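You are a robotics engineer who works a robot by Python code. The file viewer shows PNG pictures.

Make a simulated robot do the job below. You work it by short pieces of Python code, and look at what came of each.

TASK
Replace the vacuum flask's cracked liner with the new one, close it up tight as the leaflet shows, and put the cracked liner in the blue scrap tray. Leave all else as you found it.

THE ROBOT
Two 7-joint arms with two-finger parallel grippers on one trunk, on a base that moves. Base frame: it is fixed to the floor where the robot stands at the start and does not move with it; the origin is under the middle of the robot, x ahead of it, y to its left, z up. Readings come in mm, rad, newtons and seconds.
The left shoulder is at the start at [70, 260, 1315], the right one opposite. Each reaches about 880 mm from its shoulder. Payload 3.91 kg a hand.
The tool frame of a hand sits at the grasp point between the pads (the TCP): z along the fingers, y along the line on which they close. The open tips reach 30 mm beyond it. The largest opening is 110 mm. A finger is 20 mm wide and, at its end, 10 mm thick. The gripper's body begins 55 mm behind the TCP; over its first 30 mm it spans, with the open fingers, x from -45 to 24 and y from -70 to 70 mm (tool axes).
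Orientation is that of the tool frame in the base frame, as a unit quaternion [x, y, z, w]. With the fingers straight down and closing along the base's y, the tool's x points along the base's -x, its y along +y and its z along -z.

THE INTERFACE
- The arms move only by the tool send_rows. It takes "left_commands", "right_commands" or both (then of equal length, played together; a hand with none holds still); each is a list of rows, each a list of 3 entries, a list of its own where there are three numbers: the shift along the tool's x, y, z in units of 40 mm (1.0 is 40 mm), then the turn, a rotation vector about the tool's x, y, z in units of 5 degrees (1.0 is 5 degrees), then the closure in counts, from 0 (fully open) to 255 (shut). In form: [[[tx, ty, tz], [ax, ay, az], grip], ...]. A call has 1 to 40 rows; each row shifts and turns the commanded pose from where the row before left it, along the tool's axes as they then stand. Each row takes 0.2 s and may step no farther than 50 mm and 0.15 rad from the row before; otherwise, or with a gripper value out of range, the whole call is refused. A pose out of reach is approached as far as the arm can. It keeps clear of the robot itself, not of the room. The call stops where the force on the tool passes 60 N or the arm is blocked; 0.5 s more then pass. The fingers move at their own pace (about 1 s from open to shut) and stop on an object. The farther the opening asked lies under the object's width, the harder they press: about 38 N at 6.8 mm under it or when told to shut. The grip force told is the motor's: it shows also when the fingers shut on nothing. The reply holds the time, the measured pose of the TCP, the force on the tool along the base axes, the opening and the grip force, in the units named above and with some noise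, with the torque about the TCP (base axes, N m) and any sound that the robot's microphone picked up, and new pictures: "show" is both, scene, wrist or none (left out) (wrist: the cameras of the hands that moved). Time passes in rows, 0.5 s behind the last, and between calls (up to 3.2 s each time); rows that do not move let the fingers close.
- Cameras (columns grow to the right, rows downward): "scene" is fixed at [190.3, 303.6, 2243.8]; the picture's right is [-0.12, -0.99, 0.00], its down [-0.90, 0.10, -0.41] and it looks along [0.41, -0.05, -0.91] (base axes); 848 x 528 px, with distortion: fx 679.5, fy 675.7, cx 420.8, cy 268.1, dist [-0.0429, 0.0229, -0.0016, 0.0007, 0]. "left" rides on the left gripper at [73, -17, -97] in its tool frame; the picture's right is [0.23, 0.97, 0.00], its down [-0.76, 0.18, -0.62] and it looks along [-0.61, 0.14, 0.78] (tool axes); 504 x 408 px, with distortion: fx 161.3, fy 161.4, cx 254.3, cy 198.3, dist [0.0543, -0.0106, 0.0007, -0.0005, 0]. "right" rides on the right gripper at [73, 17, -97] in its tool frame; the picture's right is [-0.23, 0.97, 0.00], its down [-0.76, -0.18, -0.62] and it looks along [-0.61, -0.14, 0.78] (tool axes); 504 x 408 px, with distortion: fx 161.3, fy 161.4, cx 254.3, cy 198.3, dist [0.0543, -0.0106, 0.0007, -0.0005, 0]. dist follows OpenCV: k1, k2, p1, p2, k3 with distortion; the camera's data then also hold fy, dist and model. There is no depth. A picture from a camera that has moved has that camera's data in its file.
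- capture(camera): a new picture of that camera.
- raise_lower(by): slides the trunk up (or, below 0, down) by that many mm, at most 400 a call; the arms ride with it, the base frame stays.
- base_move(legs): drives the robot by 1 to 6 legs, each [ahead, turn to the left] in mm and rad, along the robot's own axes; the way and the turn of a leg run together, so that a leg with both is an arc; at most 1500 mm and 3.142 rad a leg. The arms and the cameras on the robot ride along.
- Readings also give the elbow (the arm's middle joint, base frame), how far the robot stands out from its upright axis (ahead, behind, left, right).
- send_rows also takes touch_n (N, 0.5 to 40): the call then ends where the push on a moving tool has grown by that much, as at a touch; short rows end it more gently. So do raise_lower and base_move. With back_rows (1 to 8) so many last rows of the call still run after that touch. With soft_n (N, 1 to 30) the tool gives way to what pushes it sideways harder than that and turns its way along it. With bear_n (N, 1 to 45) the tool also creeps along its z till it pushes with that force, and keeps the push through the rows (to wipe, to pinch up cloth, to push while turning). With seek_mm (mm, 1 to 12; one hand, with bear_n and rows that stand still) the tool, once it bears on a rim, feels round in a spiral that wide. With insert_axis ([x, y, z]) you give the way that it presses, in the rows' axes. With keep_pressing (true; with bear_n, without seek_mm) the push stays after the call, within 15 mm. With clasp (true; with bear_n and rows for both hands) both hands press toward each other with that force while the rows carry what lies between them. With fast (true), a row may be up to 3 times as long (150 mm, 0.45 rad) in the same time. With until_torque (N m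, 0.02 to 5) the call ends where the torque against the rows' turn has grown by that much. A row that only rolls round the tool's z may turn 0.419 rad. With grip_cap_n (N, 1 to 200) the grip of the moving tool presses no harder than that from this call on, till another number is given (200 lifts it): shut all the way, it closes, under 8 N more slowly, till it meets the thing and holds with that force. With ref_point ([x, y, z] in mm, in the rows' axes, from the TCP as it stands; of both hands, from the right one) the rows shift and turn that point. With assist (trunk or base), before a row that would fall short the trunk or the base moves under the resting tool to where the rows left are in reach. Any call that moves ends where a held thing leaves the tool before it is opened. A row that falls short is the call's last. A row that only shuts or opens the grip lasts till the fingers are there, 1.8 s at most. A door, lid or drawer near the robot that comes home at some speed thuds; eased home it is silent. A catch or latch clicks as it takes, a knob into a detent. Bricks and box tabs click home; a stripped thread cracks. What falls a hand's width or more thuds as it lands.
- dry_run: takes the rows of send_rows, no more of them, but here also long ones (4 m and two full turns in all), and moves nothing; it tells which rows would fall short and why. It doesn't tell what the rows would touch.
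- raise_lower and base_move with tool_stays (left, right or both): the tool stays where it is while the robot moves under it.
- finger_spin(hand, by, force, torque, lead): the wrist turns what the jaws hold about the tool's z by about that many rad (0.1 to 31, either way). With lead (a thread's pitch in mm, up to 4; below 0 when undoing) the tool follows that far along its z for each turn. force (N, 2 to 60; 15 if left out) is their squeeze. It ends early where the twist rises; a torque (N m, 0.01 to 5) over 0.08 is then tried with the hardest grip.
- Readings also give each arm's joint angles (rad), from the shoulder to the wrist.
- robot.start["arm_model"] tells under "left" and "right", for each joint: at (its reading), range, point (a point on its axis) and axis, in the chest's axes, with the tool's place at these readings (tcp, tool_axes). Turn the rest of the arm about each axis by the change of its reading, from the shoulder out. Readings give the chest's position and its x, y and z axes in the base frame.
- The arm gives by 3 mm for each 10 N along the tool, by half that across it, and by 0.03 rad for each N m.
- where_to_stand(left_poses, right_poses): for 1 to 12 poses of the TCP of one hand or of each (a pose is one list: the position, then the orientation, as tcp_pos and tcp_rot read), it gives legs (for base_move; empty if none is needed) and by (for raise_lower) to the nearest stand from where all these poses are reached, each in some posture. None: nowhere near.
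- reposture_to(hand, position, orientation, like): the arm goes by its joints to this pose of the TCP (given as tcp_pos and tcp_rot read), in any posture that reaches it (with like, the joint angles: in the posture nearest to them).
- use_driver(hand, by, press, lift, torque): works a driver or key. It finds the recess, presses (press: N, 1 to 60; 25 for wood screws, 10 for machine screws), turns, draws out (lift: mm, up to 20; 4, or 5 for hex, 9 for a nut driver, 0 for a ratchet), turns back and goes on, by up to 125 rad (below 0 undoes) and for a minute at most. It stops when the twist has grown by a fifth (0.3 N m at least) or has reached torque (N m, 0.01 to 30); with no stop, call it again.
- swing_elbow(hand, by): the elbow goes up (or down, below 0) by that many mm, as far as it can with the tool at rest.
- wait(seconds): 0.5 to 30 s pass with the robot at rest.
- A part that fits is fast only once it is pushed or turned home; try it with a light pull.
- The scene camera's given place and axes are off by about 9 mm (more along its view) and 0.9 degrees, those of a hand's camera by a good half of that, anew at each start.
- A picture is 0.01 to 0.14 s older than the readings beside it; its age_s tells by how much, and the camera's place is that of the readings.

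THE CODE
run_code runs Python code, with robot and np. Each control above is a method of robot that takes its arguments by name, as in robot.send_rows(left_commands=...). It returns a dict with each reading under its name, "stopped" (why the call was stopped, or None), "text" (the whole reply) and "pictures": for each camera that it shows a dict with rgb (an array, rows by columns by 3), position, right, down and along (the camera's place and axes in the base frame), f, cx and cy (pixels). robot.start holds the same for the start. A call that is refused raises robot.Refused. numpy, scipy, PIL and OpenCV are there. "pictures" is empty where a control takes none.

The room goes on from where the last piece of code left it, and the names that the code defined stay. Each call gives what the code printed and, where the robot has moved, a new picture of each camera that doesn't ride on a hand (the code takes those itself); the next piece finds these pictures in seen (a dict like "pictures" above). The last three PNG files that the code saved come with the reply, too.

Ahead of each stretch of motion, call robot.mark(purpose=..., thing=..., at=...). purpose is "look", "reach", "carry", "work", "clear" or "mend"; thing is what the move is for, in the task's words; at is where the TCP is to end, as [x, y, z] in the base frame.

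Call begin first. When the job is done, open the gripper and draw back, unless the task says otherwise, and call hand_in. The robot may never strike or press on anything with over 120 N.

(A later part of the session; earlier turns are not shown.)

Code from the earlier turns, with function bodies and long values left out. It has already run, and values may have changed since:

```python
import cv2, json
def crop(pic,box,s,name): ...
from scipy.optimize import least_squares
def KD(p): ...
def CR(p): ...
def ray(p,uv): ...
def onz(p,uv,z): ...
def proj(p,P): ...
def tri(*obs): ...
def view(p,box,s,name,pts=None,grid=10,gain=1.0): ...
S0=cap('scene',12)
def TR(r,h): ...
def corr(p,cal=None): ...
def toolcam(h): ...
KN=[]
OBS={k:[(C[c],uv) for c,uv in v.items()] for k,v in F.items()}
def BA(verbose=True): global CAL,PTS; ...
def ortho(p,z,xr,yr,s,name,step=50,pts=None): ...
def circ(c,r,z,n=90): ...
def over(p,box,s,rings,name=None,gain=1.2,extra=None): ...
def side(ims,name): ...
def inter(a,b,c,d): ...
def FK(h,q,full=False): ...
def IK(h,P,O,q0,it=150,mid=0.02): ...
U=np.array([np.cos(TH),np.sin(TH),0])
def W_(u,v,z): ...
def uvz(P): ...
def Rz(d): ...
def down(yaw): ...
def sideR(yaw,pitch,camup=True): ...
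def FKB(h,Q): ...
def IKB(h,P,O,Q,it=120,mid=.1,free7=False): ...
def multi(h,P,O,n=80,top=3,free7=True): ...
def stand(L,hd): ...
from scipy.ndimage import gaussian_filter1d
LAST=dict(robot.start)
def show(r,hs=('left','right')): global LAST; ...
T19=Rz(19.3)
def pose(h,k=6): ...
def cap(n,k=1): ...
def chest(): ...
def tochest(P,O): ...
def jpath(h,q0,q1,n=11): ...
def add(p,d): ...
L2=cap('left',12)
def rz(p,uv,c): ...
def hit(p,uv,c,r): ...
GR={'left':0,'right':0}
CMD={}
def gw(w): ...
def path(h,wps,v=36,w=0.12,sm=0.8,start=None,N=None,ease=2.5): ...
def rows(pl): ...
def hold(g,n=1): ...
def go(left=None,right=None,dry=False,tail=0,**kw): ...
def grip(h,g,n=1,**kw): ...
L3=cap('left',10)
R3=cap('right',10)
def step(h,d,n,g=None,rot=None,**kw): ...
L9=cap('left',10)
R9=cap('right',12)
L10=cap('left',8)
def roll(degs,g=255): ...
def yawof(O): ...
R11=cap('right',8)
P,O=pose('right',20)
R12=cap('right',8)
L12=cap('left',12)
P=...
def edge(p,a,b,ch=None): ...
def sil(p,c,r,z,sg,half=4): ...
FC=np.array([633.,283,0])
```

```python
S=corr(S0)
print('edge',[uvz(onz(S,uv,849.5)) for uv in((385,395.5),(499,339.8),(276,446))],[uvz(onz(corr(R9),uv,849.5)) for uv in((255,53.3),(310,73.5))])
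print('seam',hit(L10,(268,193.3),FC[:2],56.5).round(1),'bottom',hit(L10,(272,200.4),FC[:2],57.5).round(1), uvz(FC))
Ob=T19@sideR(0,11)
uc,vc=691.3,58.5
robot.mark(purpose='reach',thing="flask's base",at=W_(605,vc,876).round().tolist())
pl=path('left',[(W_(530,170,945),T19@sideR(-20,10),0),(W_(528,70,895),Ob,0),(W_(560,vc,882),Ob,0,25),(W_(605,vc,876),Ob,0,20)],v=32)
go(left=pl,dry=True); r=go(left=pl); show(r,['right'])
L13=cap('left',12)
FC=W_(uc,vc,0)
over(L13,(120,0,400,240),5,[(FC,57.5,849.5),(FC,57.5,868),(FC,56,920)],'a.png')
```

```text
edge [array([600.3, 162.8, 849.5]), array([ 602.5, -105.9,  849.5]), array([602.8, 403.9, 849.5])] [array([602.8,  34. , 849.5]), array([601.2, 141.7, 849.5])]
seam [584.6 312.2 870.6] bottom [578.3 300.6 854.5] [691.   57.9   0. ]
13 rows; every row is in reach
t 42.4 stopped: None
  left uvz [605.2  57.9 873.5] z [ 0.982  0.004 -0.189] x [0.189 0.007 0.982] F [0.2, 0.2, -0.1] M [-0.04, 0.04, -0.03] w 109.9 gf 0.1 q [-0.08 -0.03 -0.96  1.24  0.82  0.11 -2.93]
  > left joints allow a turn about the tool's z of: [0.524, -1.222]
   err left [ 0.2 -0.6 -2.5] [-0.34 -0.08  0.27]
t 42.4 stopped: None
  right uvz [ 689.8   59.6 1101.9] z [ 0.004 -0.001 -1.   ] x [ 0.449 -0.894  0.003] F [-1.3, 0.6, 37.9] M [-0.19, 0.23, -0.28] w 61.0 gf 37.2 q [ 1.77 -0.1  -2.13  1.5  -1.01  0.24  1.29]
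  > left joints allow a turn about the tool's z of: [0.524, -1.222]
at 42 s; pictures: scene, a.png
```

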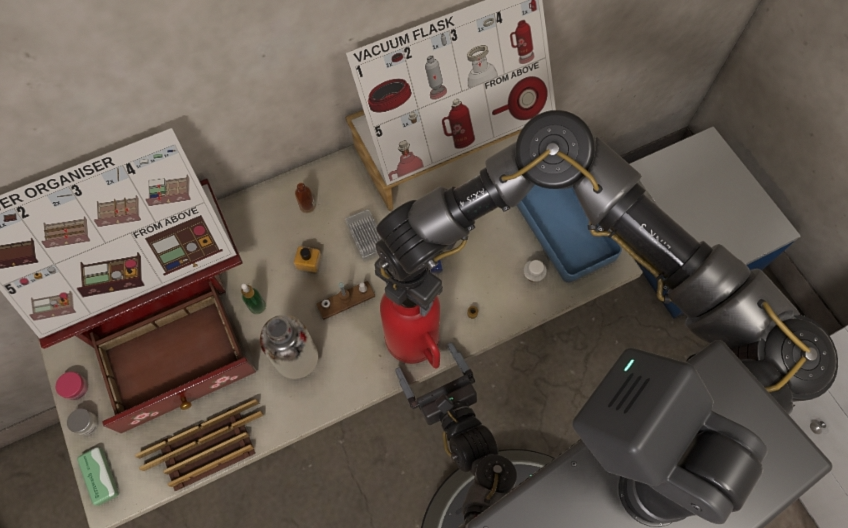

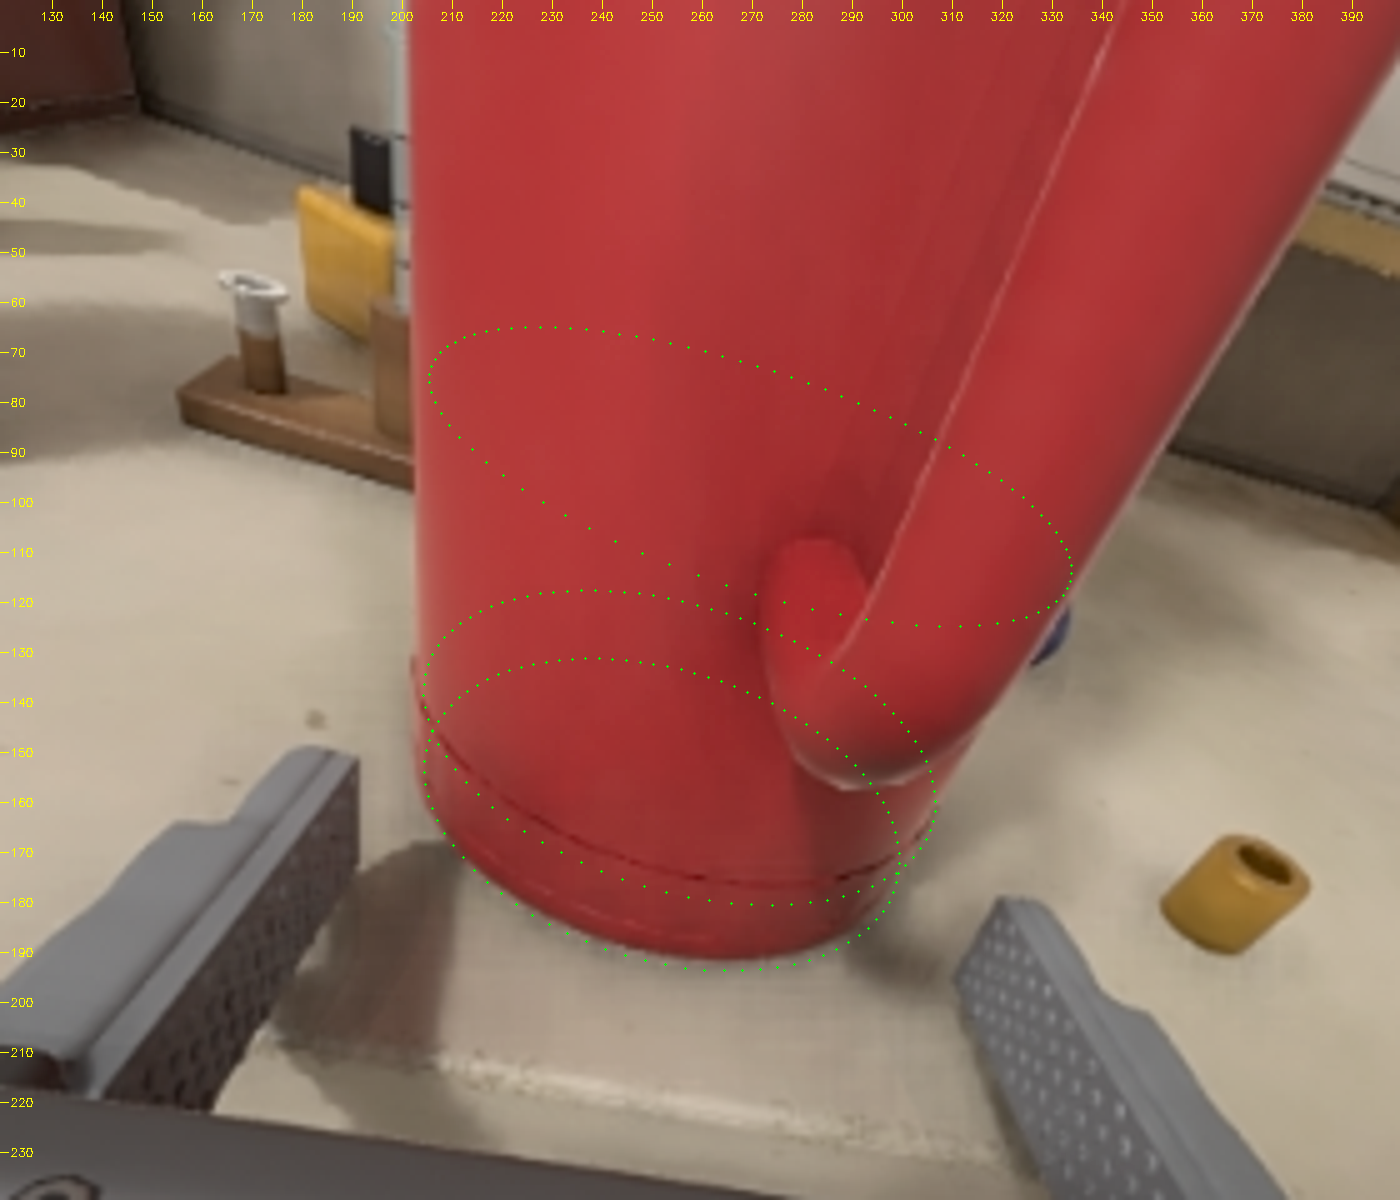

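```python
Pl=pose('left',20)[0]; print(uvz(Pl))
q=corr(L13)
bot=[edge(L13,a,b) for a,b in(((210,175),(215,168)),((222,185),(226,178)),((240,192),(242,184)),((262,195),(262,187)),((282,193),(279,185)),((295,185),(290,180)))]
lft=[edge(L13,(198,y),(207,y)) for y in(136,144,150)]; rgt=[edge(L13,(302,y-2),(310,y+2)) for y in(166,)]+[edge(L13,(298,171),(306,175))]
shl=[edge(L13,(198,y),(208,y)) for y in(105,115,125)]+[edge(L13,(310,149),(318,153))]
seam=[(213,153.3),(225,163.8),(240,171.3),(255,175),(275,176.7),(290,175.3),(298,172)]
def res(x):
    c=x[:2]
    r=[np.linalg.norm(onz(q,uv,x[2])[:2]-c)-x[4] for uv in bot]+[rz(L13,uv,c)[0]-x[4] for uv in lft+rgt]+[np.linalg.norm(onz(q,uv,x[3])[:2]-c)-x[5] for uv in seam]+[rz(L13,uv,c)[0]-x[5] for uv in shl]
    return np.array(r+[(c@U[:2]-691.3)/1.5])
o=least_squares(res,[*FC[:2],850,870,57.5,56]); print(uvz(np.r_[o.x[:2],0]),o.x.round(1),o.fun.round(1))
print('speck',onz(q,(182.5,143.3),850).round(1),tri((q,(182.5,143.3)),(corr(L9),(242.2,196.3)),(corr(S0),(379.5,355.3)),(corr(L3),(243,212))))
```

```text
[604.8  59.3 877. ]
[691.2  60.1   0. ] [632.5 285.2 851.4 870.9  57.   56.8] [ 0.1 -0.   0.  -0.2  0.2 -0.2  0.8 -0.9  0.9  0.8 -1.5 -0.7  0.4  0.5
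 -0.4 -0.7  0.5  0.9 -0.1 -0.2 -0.3  0.  -0.1]
speck [601.3 358.4 850. ] (array([599.5, 356.1, 852. ]), [0.6, 1.1, 1.1, 0.4])
at 42 s; pictures: none, as the robot has not moved
```

```python
robot.mark(purpose='reach',thing="flask's base",at=W_(644,60,868).round().tolist())
CMD.pop('left',None)
pl=path('left',[(W_(622,60,868.5),Ob,0,7),(W_(634,60,868.5),Ob,0,5),(W_(654,60,868.5),Ob,0,2)],ease=2)
r=go(left=pl,touch_n=5); show(r,['right'])
L14=cap('left',10); print(uvz(pose('left',20)[0]))
view(L14,(150,90,360,240),7,'a.png',gain=1.2)
```

```text
t 45.6 stopped: stopped in row 13 (left hand): the force on the tool changed by as much as was asked; the commanded pose now lies on the row's line, as far along as the tool got
  left uvz [644.   58.8 867.2] z [ 0.982  0.    -0.191] x [ 0.191 -0.001  0.982] F [-0.9, 0.0, -0.4] M [0.0, 0.01, 0.08] w 109.9 gf 1.2 q [ 0.02 -0.05 -0.98  1.1   0.82  0.1  -2.85]
  > left joints allow a turn about the tool's z of: [1.047, -1.047]
  > stopped in row 13 (left hand): the force on the tool changed by as much as was asked; the commanded pose now lies on the row's line, as far along as the tool got
t 45.6 stopped: stopped in row 13 (left hand): the force on the tool changed by as much as was asked; the commanded pose now lies on the row's line, as far along as the tool got
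  right uvz [ 689.8   59.4 1101.9] z [ 0.006  0.    -1.   ] x [ 0.454 -0.891  0.002] F [-0.2, 0.6, 37.6] M [-0.23, 0.3, -0.15] w 61.0 gf 38.0 q [ 1.77 -0.1  -2.13  1.5  -1.01  0.24  1.29]
  > left joints allow a turn about the tool's z of: [1.047, -1.047]
  > stopped in row 13 (left hand): the force on the tool changed by as much as was asked; the commanded pose now lies on the row's line, as far along as the tool got
[643.8  59.4 868.3]
at 46 s; pictures: scene, a.png
```

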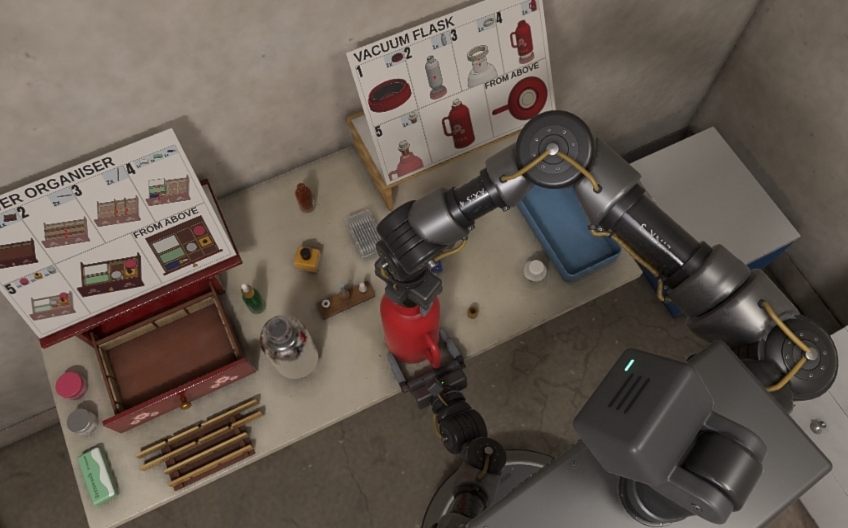

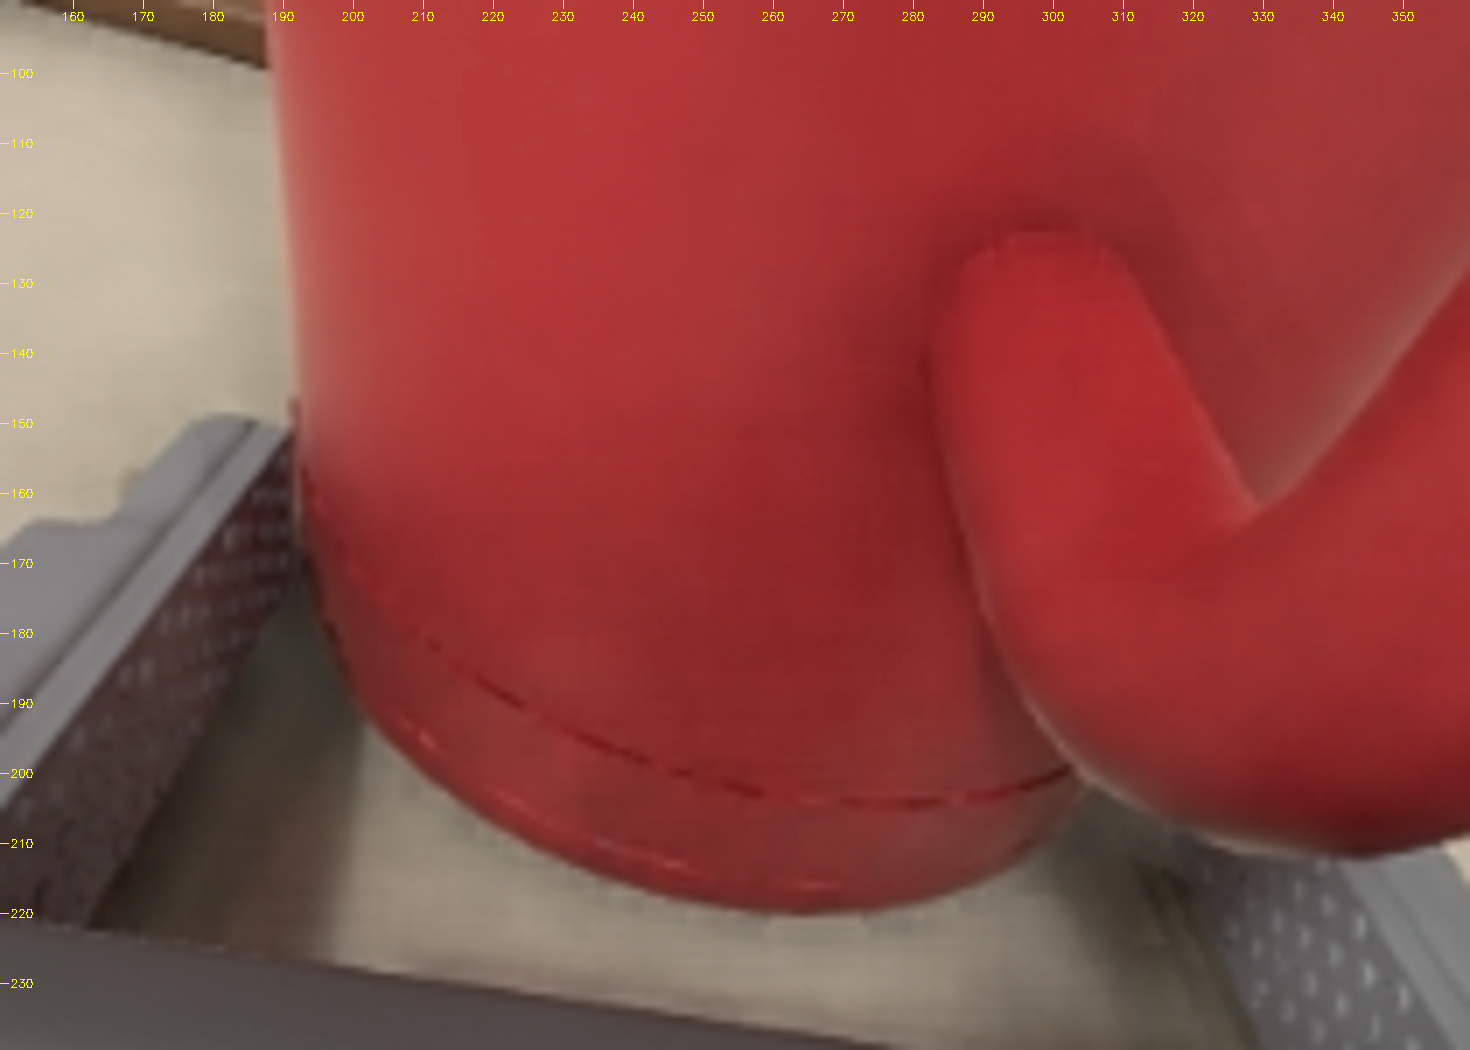

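```python
robot.mark(purpose='work',thing="flask's shell (unscrew), base held",at=[633,283,1102])
grip('left',255,grip_cap_n=200); show(LAST,['right'])
LBASE=pose('left',10)
r=show(robot.send_rows(right_commands=roll([2,3,4,4,4,4,4]),bear_n=38,keep_pressing=True,until_torque=2.0))
P,O=pose('right',20); print(P.round(2),yawof(O))
L15=cap('left',10);R15=cap('right',8)
side([view(L15,(150,90,360,240),4.5,None,gain=1.2),view(R15,(210,140,310,220),6,None,gain=1.8)],'a.png')
```

```text
t 46.4 stopped: None
  left uvz [640.8  59.  865.6] z [ 0.982  0.003 -0.191] x [ 0.191 -0.004  0.982] F [-8.4, -2.5, 1.5] M [0.0, 0.07, 0.12] w 103.9 gf 37.5 q [ 0.02 -0.06 -0.98  1.1   0.83  0.1  -2.85]
  > left joints allow a turn about the tool's z of: [1.047, -1.047]
t 46.4 stopped: None
  right uvz [ 691.4   58.8 1101.1] z [ 0.011 -0.002 -1.   ] x [ 0.45  -0.893  0.007] F [4.9, 2.0, 38.3] M [-0.35, 0.18, -0.17] w 61.0 gf 37.7 q [ 1.77 -0.1  -2.13  1.49 -1.01  0.24  1.28]
  > left joints allow a turn about the tool's z of: [1.047, -1.047]
t 48.2 stopped: None
  left uvz [641.   58.9 865.7] z [ 0.981  0.01  -0.194] x [ 0.194 -0.002  0.981] F [-6.3, -2.9, -0.5] M [-0.02, 0.01, 0.28] w 103.9 gf 37.3 q [ 0.02 -0.06 -0.98  1.09  0.84  0.1  -2.85]
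  right uvz [ 691.9   58.9 1101.3] z [ 0.01   0.001 -1.   ] x [ 0.784 -0.621  0.007] F [3.8, 2.9, 37.3] M [-0.28, -0.01, -0.17] w 61.0 gf 38.3 q [ 1.8  -0.12 -2.19  1.51 -0.94  0.26  0.88]
  > right joints allow a turn about the tool's z of: [2.269, -4.014]
[ 634.7   281.79 1102.16] 160.78565240080795
at 48 s; pictures: scene, a.png
```

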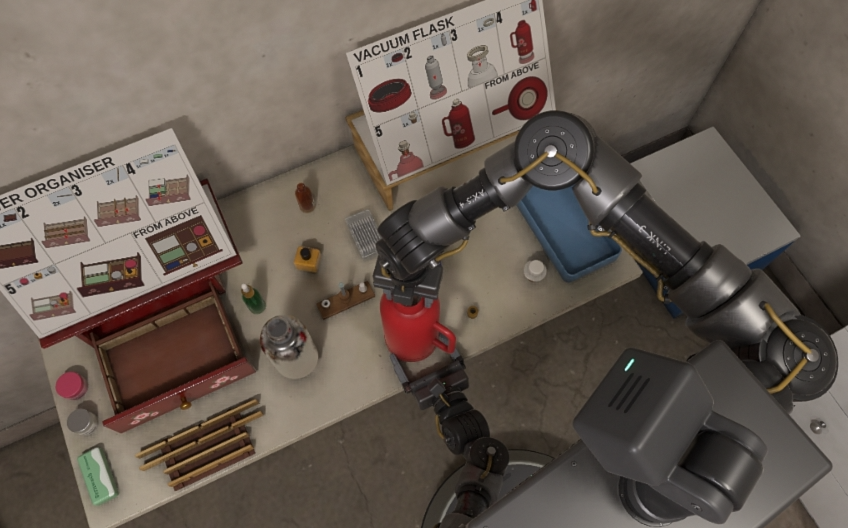

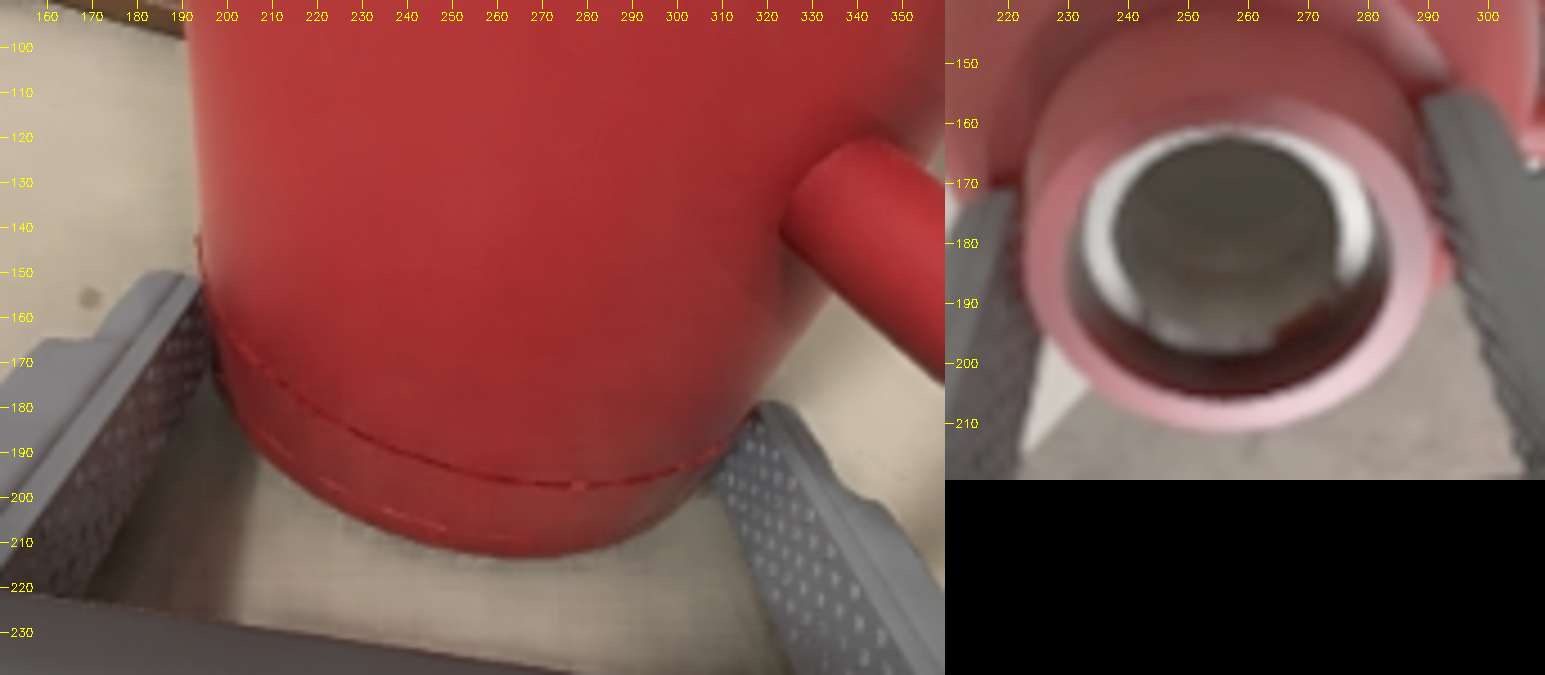

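```python
r=show(robot.send_rows(right_commands=roll([5,10,15,18,18,18,18,18,18,18,18,15,10,5]),bear_n=20,keep_pressing=True,until_torque=1.0))
P,O=pose('right',20); print(P.round(2),yawof(O))
L16=cap('left',10);R16=cap('right',8)
side([view(L16,(150,90,360,240),4.5,None,gain=1.2),view(R16,(210,140,310,220),6,None,gain=1.8)],'a.png')
```

```text
t 51.4 stopped: None
  left uvz [642.2  58.8 866.7] z [ 0.982  0.003 -0.191] x [ 0.191 -0.004  0.982] F [-7.2, -1.5, 1.9] M [0.06, 0.04, 0.15] w 103.9 gf 36.8 q [ 0.02 -0.06 -0.98  1.1   0.83  0.1  -2.85]
  right uvz [ 692.    59.1 1105. ] z [ 0.014 -0.002 -1.   ] x [-0.972  0.237 -0.014] F [4.1, 0.4, 22.0] M [0.01, -0.12, -0.12] w 61.0 gf 38.6 q [ 2.   -0.3  -2.57  1.57 -0.44  0.4  -2.43]
  > right joints allow a turn about the tool's z of: [5.934, -0.524]
[ 634.47  283.87 1104.9 ] 5.458618174377691
at 51 s; pictures: scene, a.png
```

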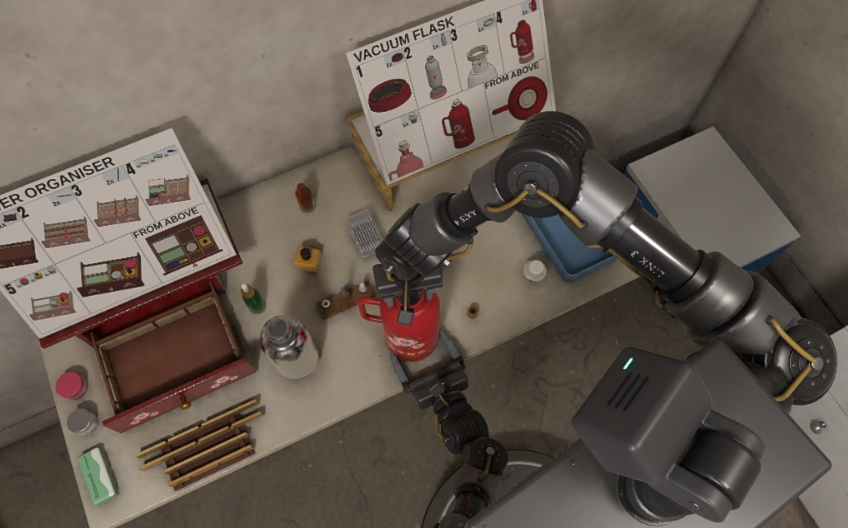

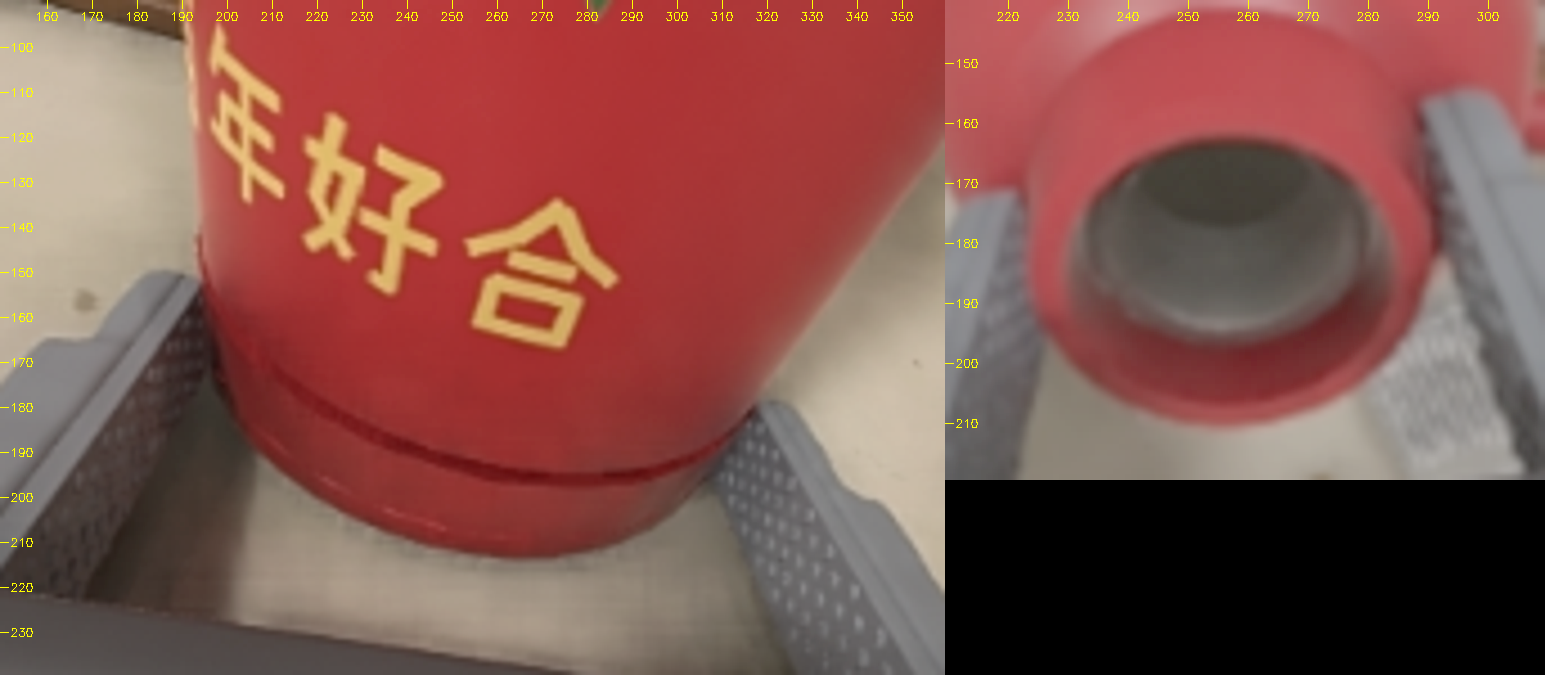

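```python
Z_229=pose('right',20)[0]
grip('left',0)
r=step('right',[0,0,3],3)
print(pose('right',20)[0].round(2))
L17=cap('left',10)
side([view(L16,(170,120,340,230),4.5,None,gain=1.2),view(L17,(170,120,340,230),4.5,None,gain=1.2)],'a.png')
```

```text
t 53.5 stopped: None
  left uvz [640.3  57.  866.4] z [ 0.981  0.006 -0.192] x [ 0.192 -0.004  0.981] F [-0.8, 0.1, -0.1] M [-0.02, -0.01, 0.01] w 110.0 gf 0.1 q [ 0.01 -0.06 -0.98  1.1   0.83  0.1  -2.85]
  > left joints allow a turn about the tool's z of: [1.047, -1.047]
t 54.3 stopped: None
  right uvz [ 692.1   58.8 1105.1] z [ 0.015 -0.    -1.   ] x [-0.971  0.239 -0.014] F [1.0, 1.5, 13.6] M [-0.11, -0.18, 0.0] w 61.0 gf 37.6 q [ 1.96 -0.24 -2.48  1.57 -0.57  0.36 -2.49]
  > right joints allow a turn about the tool's z of: [5.76, -0.524]
[ 634.67  283.68 1105.  ]
at 54 s; pictures: scene, a.png
```

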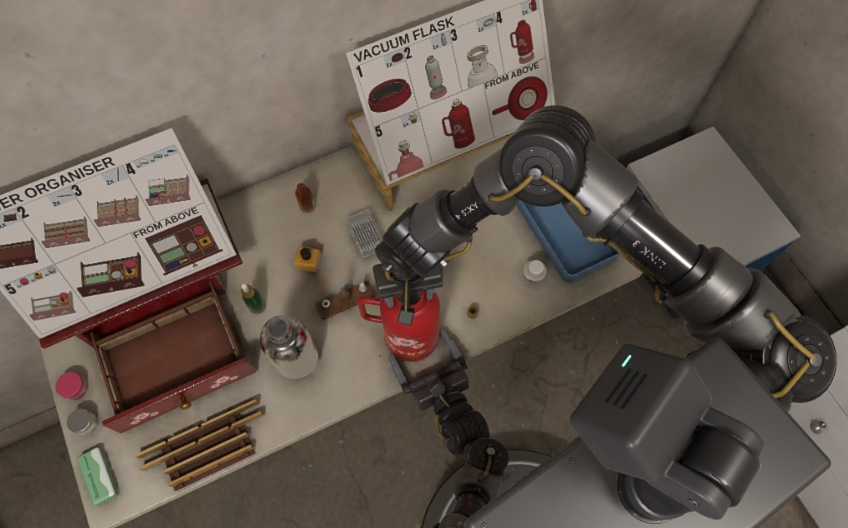

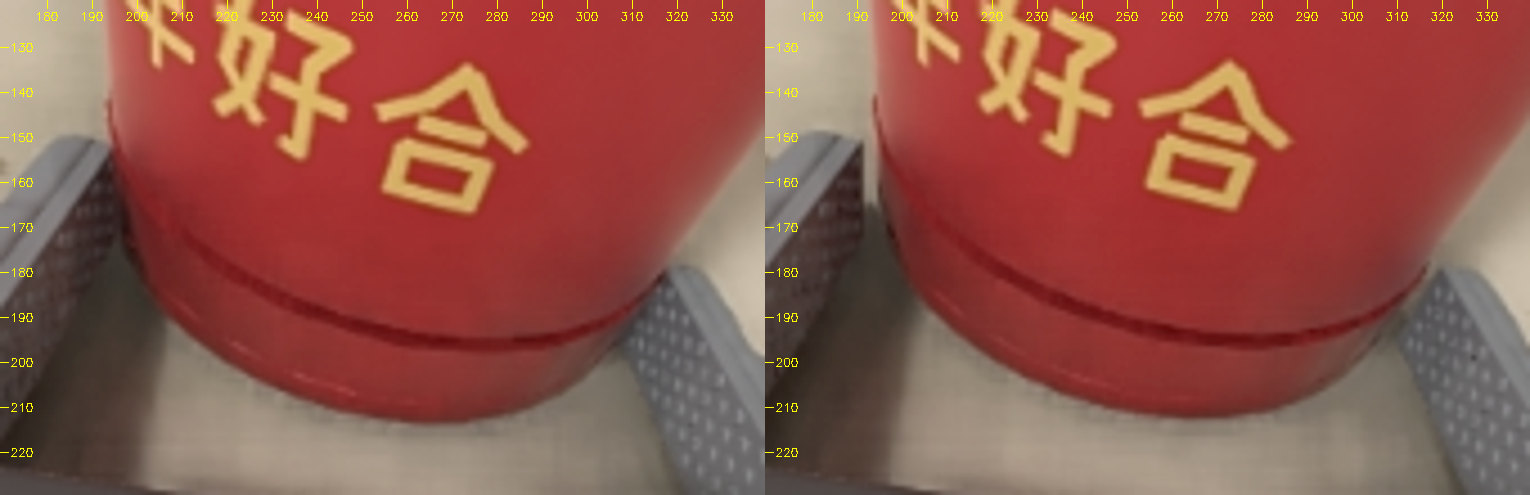

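```python
r=show(robot.send_rows(right_commands=[[[0,0,-2.25/40],[0,0,0],255]]*4+hold(255,3)),['right'])
print(pose('right',20)[0].round(2))
L18=cap('left',10)
side([view(L17,(170,120,340,230),4.5,None,gain=1.2),view(L18,(170,120,340,230),4.5,None,gain=1.2)],'a.png')
```

```text
t 55.8 stopped: None
  right uvz [ 691.3   57.3 1105.5] z [ 0.  0. -1.] x [-0.971  0.239  0.   ] F [-0.4, 0.2, -5.6] M [-0.02, -0.04, 0.02] w 61.0 gf 37.9 q [ 1.92 -0.19 -2.37  1.57 -0.7   0.34 -2.56]
  > right joints allow a turn about the tool's z of: [5.76, -0.524]
[ 634.32  281.01 1103.83]
at 56 s; pictures: scene, a.png
```

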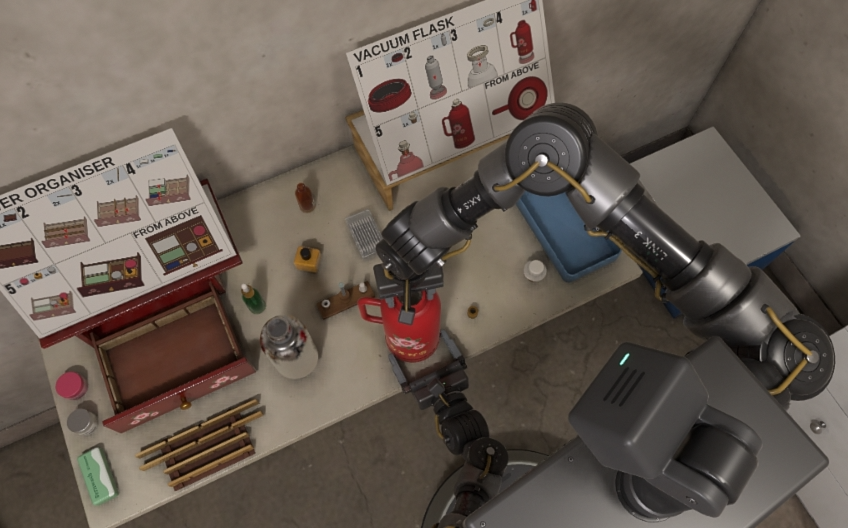

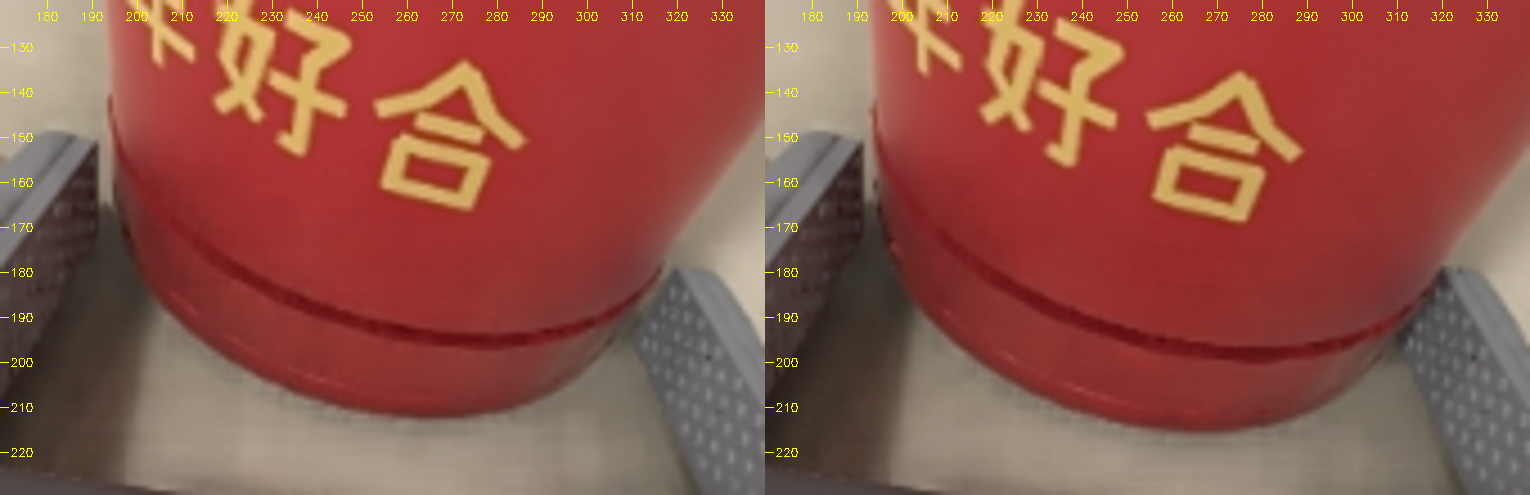

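```python
def tz(d,g): return [[0,0,d/40],[0,0,0],int(g)]
g70=int(gw(70))
rs=[tz(1.3,255),tz(1.3,255),tz(0,g70),tz(-3.5,g70)]+roll([-10,-18]+[-23.5]*11+[-18,-10],g70)+[tz(1.5,g70),tz(0,255)]
r=show(robot.send_rows(right_commands=rs),['right']); GR['right']=255
P,O=pose('right',20); print(P.round(2),yawof(O))
r=show(robot.send_rows(right_commands=hold(255,2)+roll([6,12,18,18,18,18,14,10,6]),bear_n=15,keep_pressing=True,until_torque=1.0))
P,O=pose('right',20); print(P.round(2),yawof(O))
L19=cap('left',10)
side([view(L18,(170,120,340,230),4.5,None,gain=1.2),view(L19,(170,120,340,230),4.5,None,gain=1.2)],'a.png')
```

```text
t 61.4 stopped: None
  right uvz [ 691.1   58.  1107.6] z [ 0.    -0.004 -1.   ] x [-0.849 -0.528  0.002] F [1.7, 0.0, 0.6] M [0.03, -0.03, -0.05] w 60.0 gf 37.7 q [ 1.68 -0.05 -1.95  1.47 -1.2   0.14  2.7 ]
  > right joints allow a turn about the tool's z of: [0.349, -5.934]
[ 634.63  282.75 1106.31] 51.103560053523566
t 64.0 stopped: None
  left uvz [640.6  56.9 866.1] z [ 0.982  0.005 -0.188] x [ 0.188 -0.004  0.982] F [-0.4, 0.3, 0.2] M [-0.01, 0.04, 0.03] w 110.0 gf 0.1 q [ 0.01 -0.06 -0.99  1.1   0.84  0.1  -2.85]
  right uvz [ 690.1   58.2 1106.8] z [ 0.004 -0.002 -1.   ] x [ 0.881 -0.473  0.004] F [-0.7, -0.9, 16.6] M [-0.1, 0.05, -0.09] w 60.0 gf 38.1 q [ 1.83 -0.13 -2.21  1.53 -0.91  0.28  0.74]
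  > right joints allow a turn about the tool's z of: [2.443, -3.84]
[ 632.69  281.12 1107.63] 170.874104901313
at 64 s; pictures: scene, a.png
```

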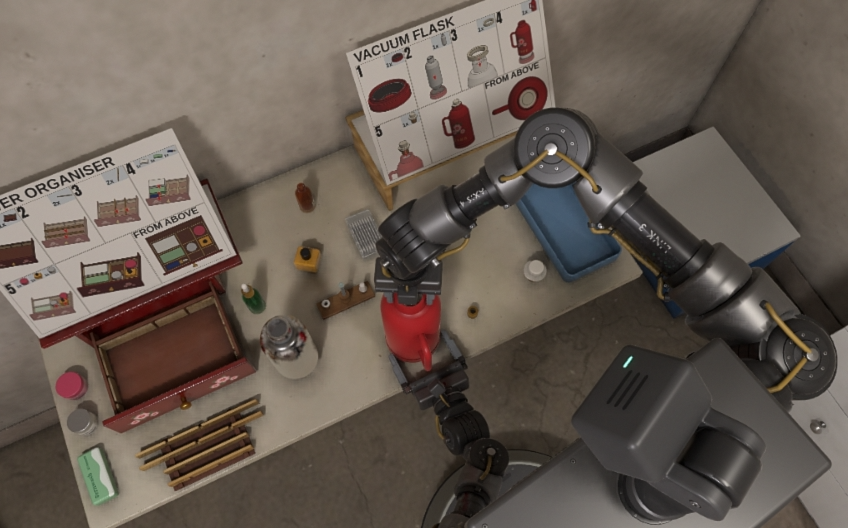

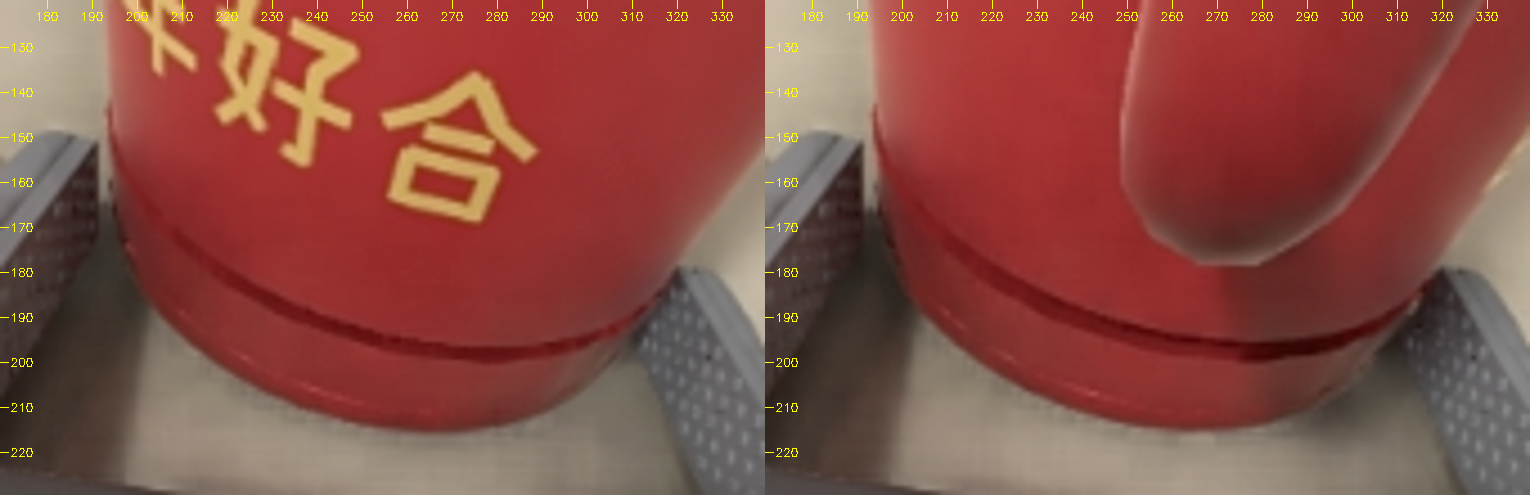

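```python
def gap(p,us=(232,238,244)):
    out=[]
    for u in us:
        col=p['rgb'][165:205,u-1:u+2,:].astype(float).sum(2).mean(1)
        f=gaussian_filter1d(np.interp(np.arange(0,39,.1),np.arange(40),col),3); g=np.gradient(f)
        a=np.argmin(g); b=a+np.argmax(g[a:a+110]); out.append((b-a)/10)
    return np.round(out,1),round(float(np.mean(out)),2)
print(gap(L16),gap(L18),gap(L19))
r=show(robot.send_rows(right_commands=roll([6,12,18,20,18,14,7]),bear_n=15,keep_pressing=True,until_torque=1.0),['right'])
P,O=pose('right',20); print(P.round(2),yawof(O)); L20=cap('left',10); print(gap(L20))
r=show(robot.send_rows(right_commands=roll([6,12,18,20,18,14,7]),bear_n=15,keep_pressing=True,until_torque=1.0),['right'])
P,O=pose('right',20); print(P.round(2),yawof(O)); L21=cap('left',10); print(gap(L21))
side([view(L20,(170,120,340,230),4.5,None,gain=1.2),view(L21,(170,120,340,230),4.5,None,gain=1.2)],'a.png')
```

```text
(array([4.6, 3.9, 3.8]), 4.1) (array([4. , 3.2, 3.1]), 3.43) (array([5.1, 5.6, 4.9]), 5.2)
t 66.0 stopped: None
  right uvz [ 690.6   59.  1107.2] z [-0.001  0.002 -1.   ] x [0.398 0.918 0.001] F [0.1, -1.4, 15.3] M [0.04, 0.12, -0.1] w 60.8 gf 37.5 q [ 1.95 -0.23 -2.45  1.57 -0.6   0.37 -0.77]
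  > right joints allow a turn about the tool's z of: [4.189, -2.269]
[ 634.63  282.63 1107.41] -94.12043723510622
(array([6.5, 6. , 6. ]), 6.17)
t 67.8 stopped: None
  right uvz [ 693.9   58.5 1108.8] z [ 0.008 -0.001 -1.   ] x [-0.949  0.315 -0.008] F [2.1, 2.3, 16.0] M [-0.14, -0.02, -0.09] w 60.8 gf 38.2 q [ 2.01 -0.3  -2.58  1.58 -0.43  0.4  -2.35]
  > right joints allow a turn about the tool's z of: [5.76, -0.524]
[ 634.76  284.29 1107.61] 0.9035084239654818
(array([8. , 7.9, 1.2]), 5.7)
at 68 s; pictures: scene, a.png
```

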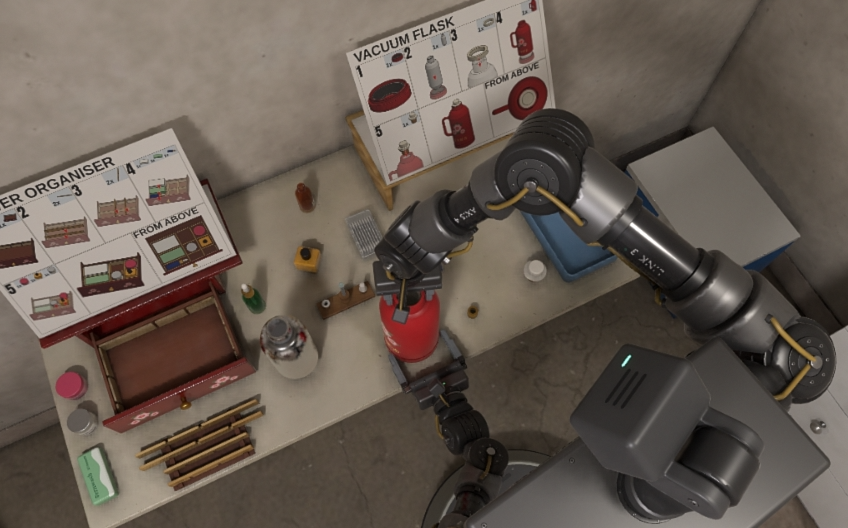

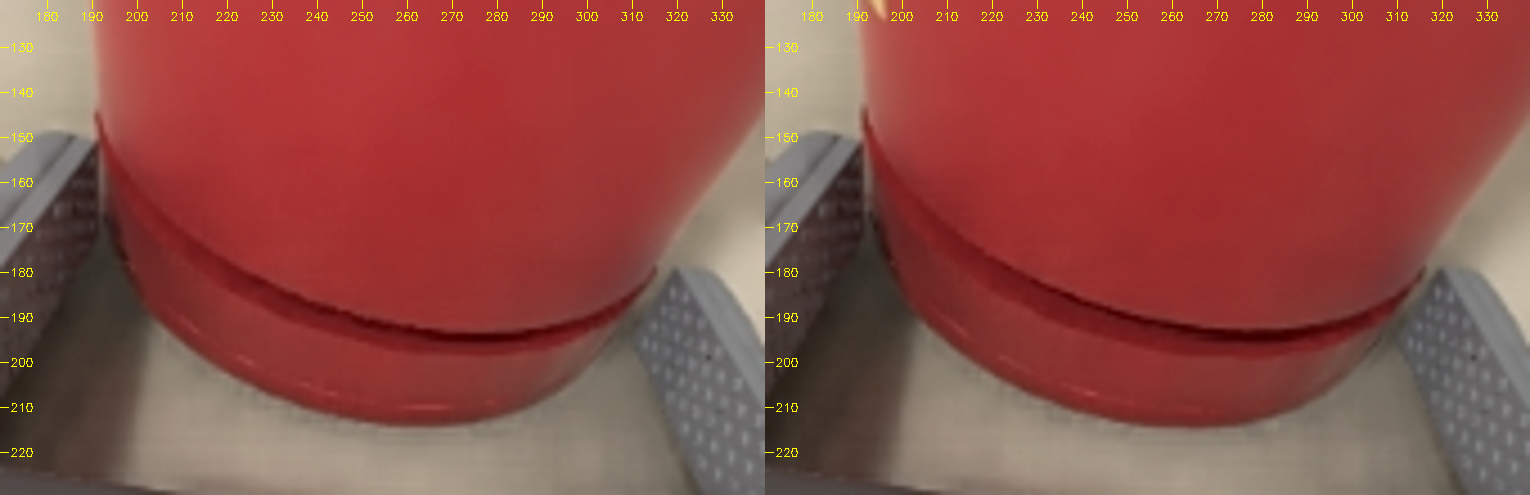

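```python
r=show(robot.send_rows(right_commands=[tz(-2.3,255)]*4+hold(255,3)),['right'])
print(pose('right',20)[0].round(2))
L22=cap('left',10); print(gap(L22))
side([view(L21,(170,120,340,230),4.5,None,gain=1.2),view(L22,(170,120,340,230),4.5,None,gain=1.2)],'a.png')
```

```text
t 69.3 stopped: None
  right uvz [ 691.6   58.6 1109.3] z [ 0.004 -0.001 -1.   ] x [-0.95   0.312 -0.004] F [0.5, -0.1, -5.7] M [-0.03, 0.0, 0.0] w 60.8 gf 37.9 q [ 1.98 -0.25 -2.49  1.59 -0.54  0.38 -2.4 ]
  > right joints allow a turn about the tool's z of: [5.76, -0.524]
[ 632.71  281.82 1108.51]
(array([2. , 8. , 7.9]), 5.97)
at 69 s; pictures: scene, a.png
```

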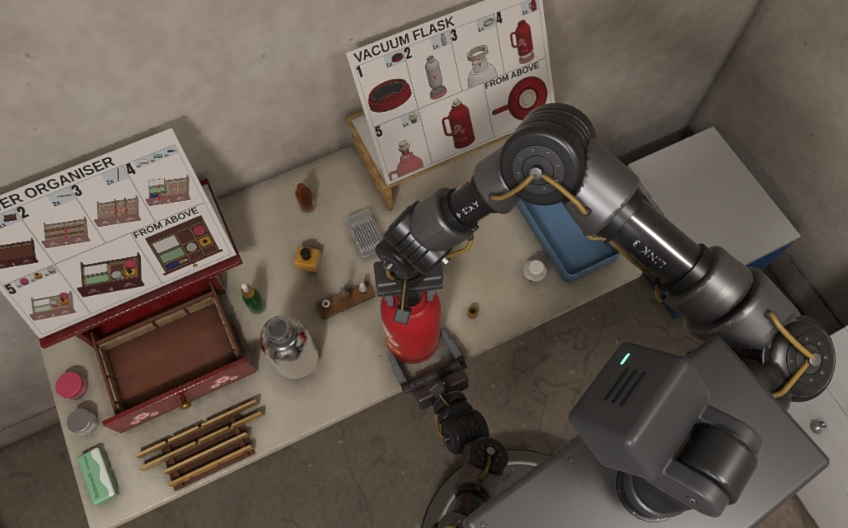

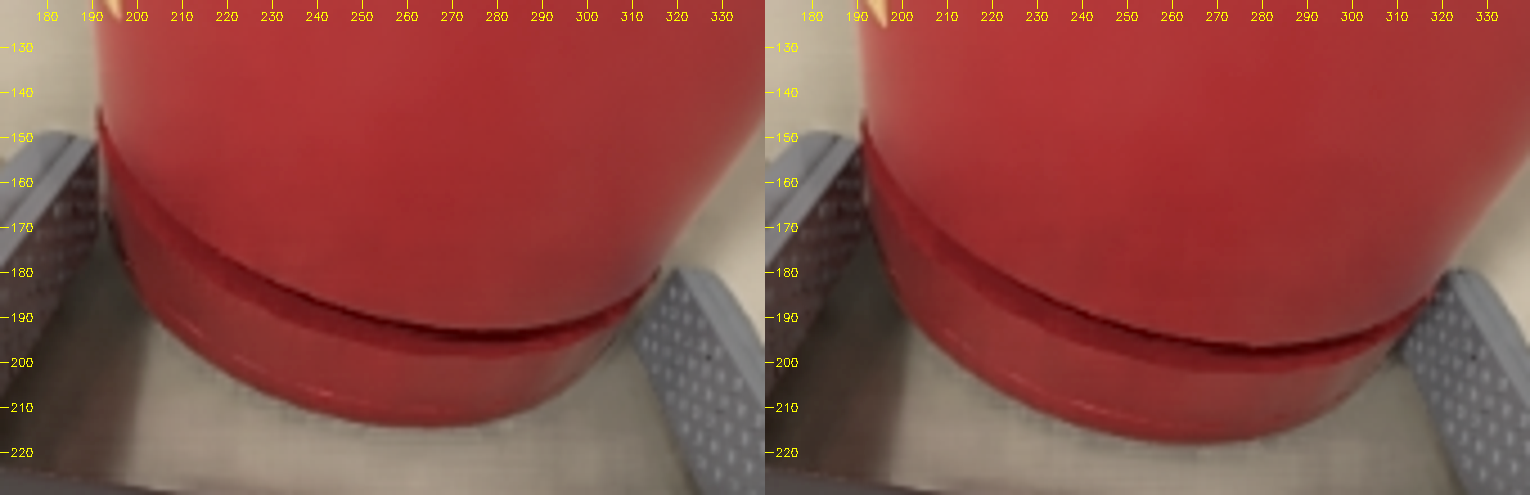

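```python
rs=[tz(1.3,255),tz(1.3,255),tz(0,g70),tz(-3.5,g70)]+roll([-10,-18]+[-23]*11+[-18,-10],g70)
r=show(robot.send_rows(right_commands=rs),['right']); GR['right']=g70
P,O=pose('right',20); print(P.round(2),yawof(O))
R23=cap('right',12);L23=cap('left',10)
def fitring(p,c0,r0,z,half=3.5,fit_r=True,angs=None,chan=None,verbose=True):
    q=corr(p); pts=[]
    for a in (np.radians(np.arange(0,360,15)) if angs is None else np.radians(angs)):
        d=np.array([np.cos(a),np.sin(a),0]); A=proj(q,[np.r_[c0[:2],z]+d*(r0-half),np.r_[c0[:2],z]+d*(r0+half)])
        pp=p if chan is None else dict(rgb=np.repeat(chan(p['rgb'].astype(float))[...,None],3,2))
        pts.append(onz(q,edge(pp,A[0],A[1]),z)[:2])
    pts=np.array(pts)
    o=least_squares(lambda x:np.linalg.norm(pts-x[:2],axis=1)-(x[2] if fit_r else r0),[*c0[:2],r0],loss='soft_l1',f_scale=.4)
    if verbose: print('ring',uvz(np.r_[o.x[:2],z]),'r',o.x[2].round(2),'res',np.abs(o.fun).mean().round(2))
    return np.r_[o.x[:2],z],o.x[2]
red=lambda a:a[...,0]-a[...,1]
c,rr=fitring(R23,P,23,1100,chan=red); print(uvz(P))
def basefit(p,zb=851.4,r=57):
    q=corr(p); pts=[]
    for u in range(212,296,8):
        col=p['rgb'][185:228,u].astype(float); f=(col[:,0]-col[:,1])/col.sum(1)
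        k=np.where(f>0.5*(np.median(f[f>.15])+f[-1]))[0].max()
        pts.append(edge(dict(rgb=np.repeat(red(p['rgb'].astype(float))[...,None],3,2)),(u,185+k-3),(u,185+k+4)))
    X=np.array([onz(q,uv,zb)[:2] for uv in pts])
    o=least_squares(lambda x:np.linalg.norm(X-x,axis=1)-r,FC[:2],loss='soft_l1',f_scale=.4); return uvz(np.r_[o.x,0]),np.abs(o.fun).mean().round(2)
for n,p in(('15',L15),('16',L16),('17',L17),('19',L19),('21',L21),('23',L23)): print(n,basefit(p))
over(R23,(180,100,330,230),6,[(c,rr,1100)],'a.png')
```

```text
t 73.9 stopped: None
  right uvz [ 691.6   58.7 1111.9] z [ 0.002 -0.004 -1.   ] x [-0.842 -0.54  -0.   ] F [-0.6, 0.3, 0.4] M [-0.02, 0.03, 0.01] w 70.0 gf 0.1 q [ 1.66 -0.05 -1.91  1.47 -1.25  0.13  2.66]
  > right joints allow a turn about the tool's z of: [0.349, -5.934]
[ 633.23  282.91 1111.3 ] 52.101459758508575
ring [ 691.   58. 1100.] r 24.55 res 0.83
[ 691.1   57.7 1111.3]
15 (array([694.6,  59.3,   0. ]), np.float64(0.06))
16 (array([696.4,  57.4,   0. ]), np.float64(0.07))
17 (array([694.1,  59.3,   0. ]), np.float64(0.12))
19 (array([692.3,  58.7,   0. ]), np.float64(0.11))
21 (array([692.8,  60.7,   0. ]), np.float64(0.14))
23 (array([690.8,  59. ,   0. ]), np.float64(0.09))
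at 74 s; pictures: scene, a.png
```

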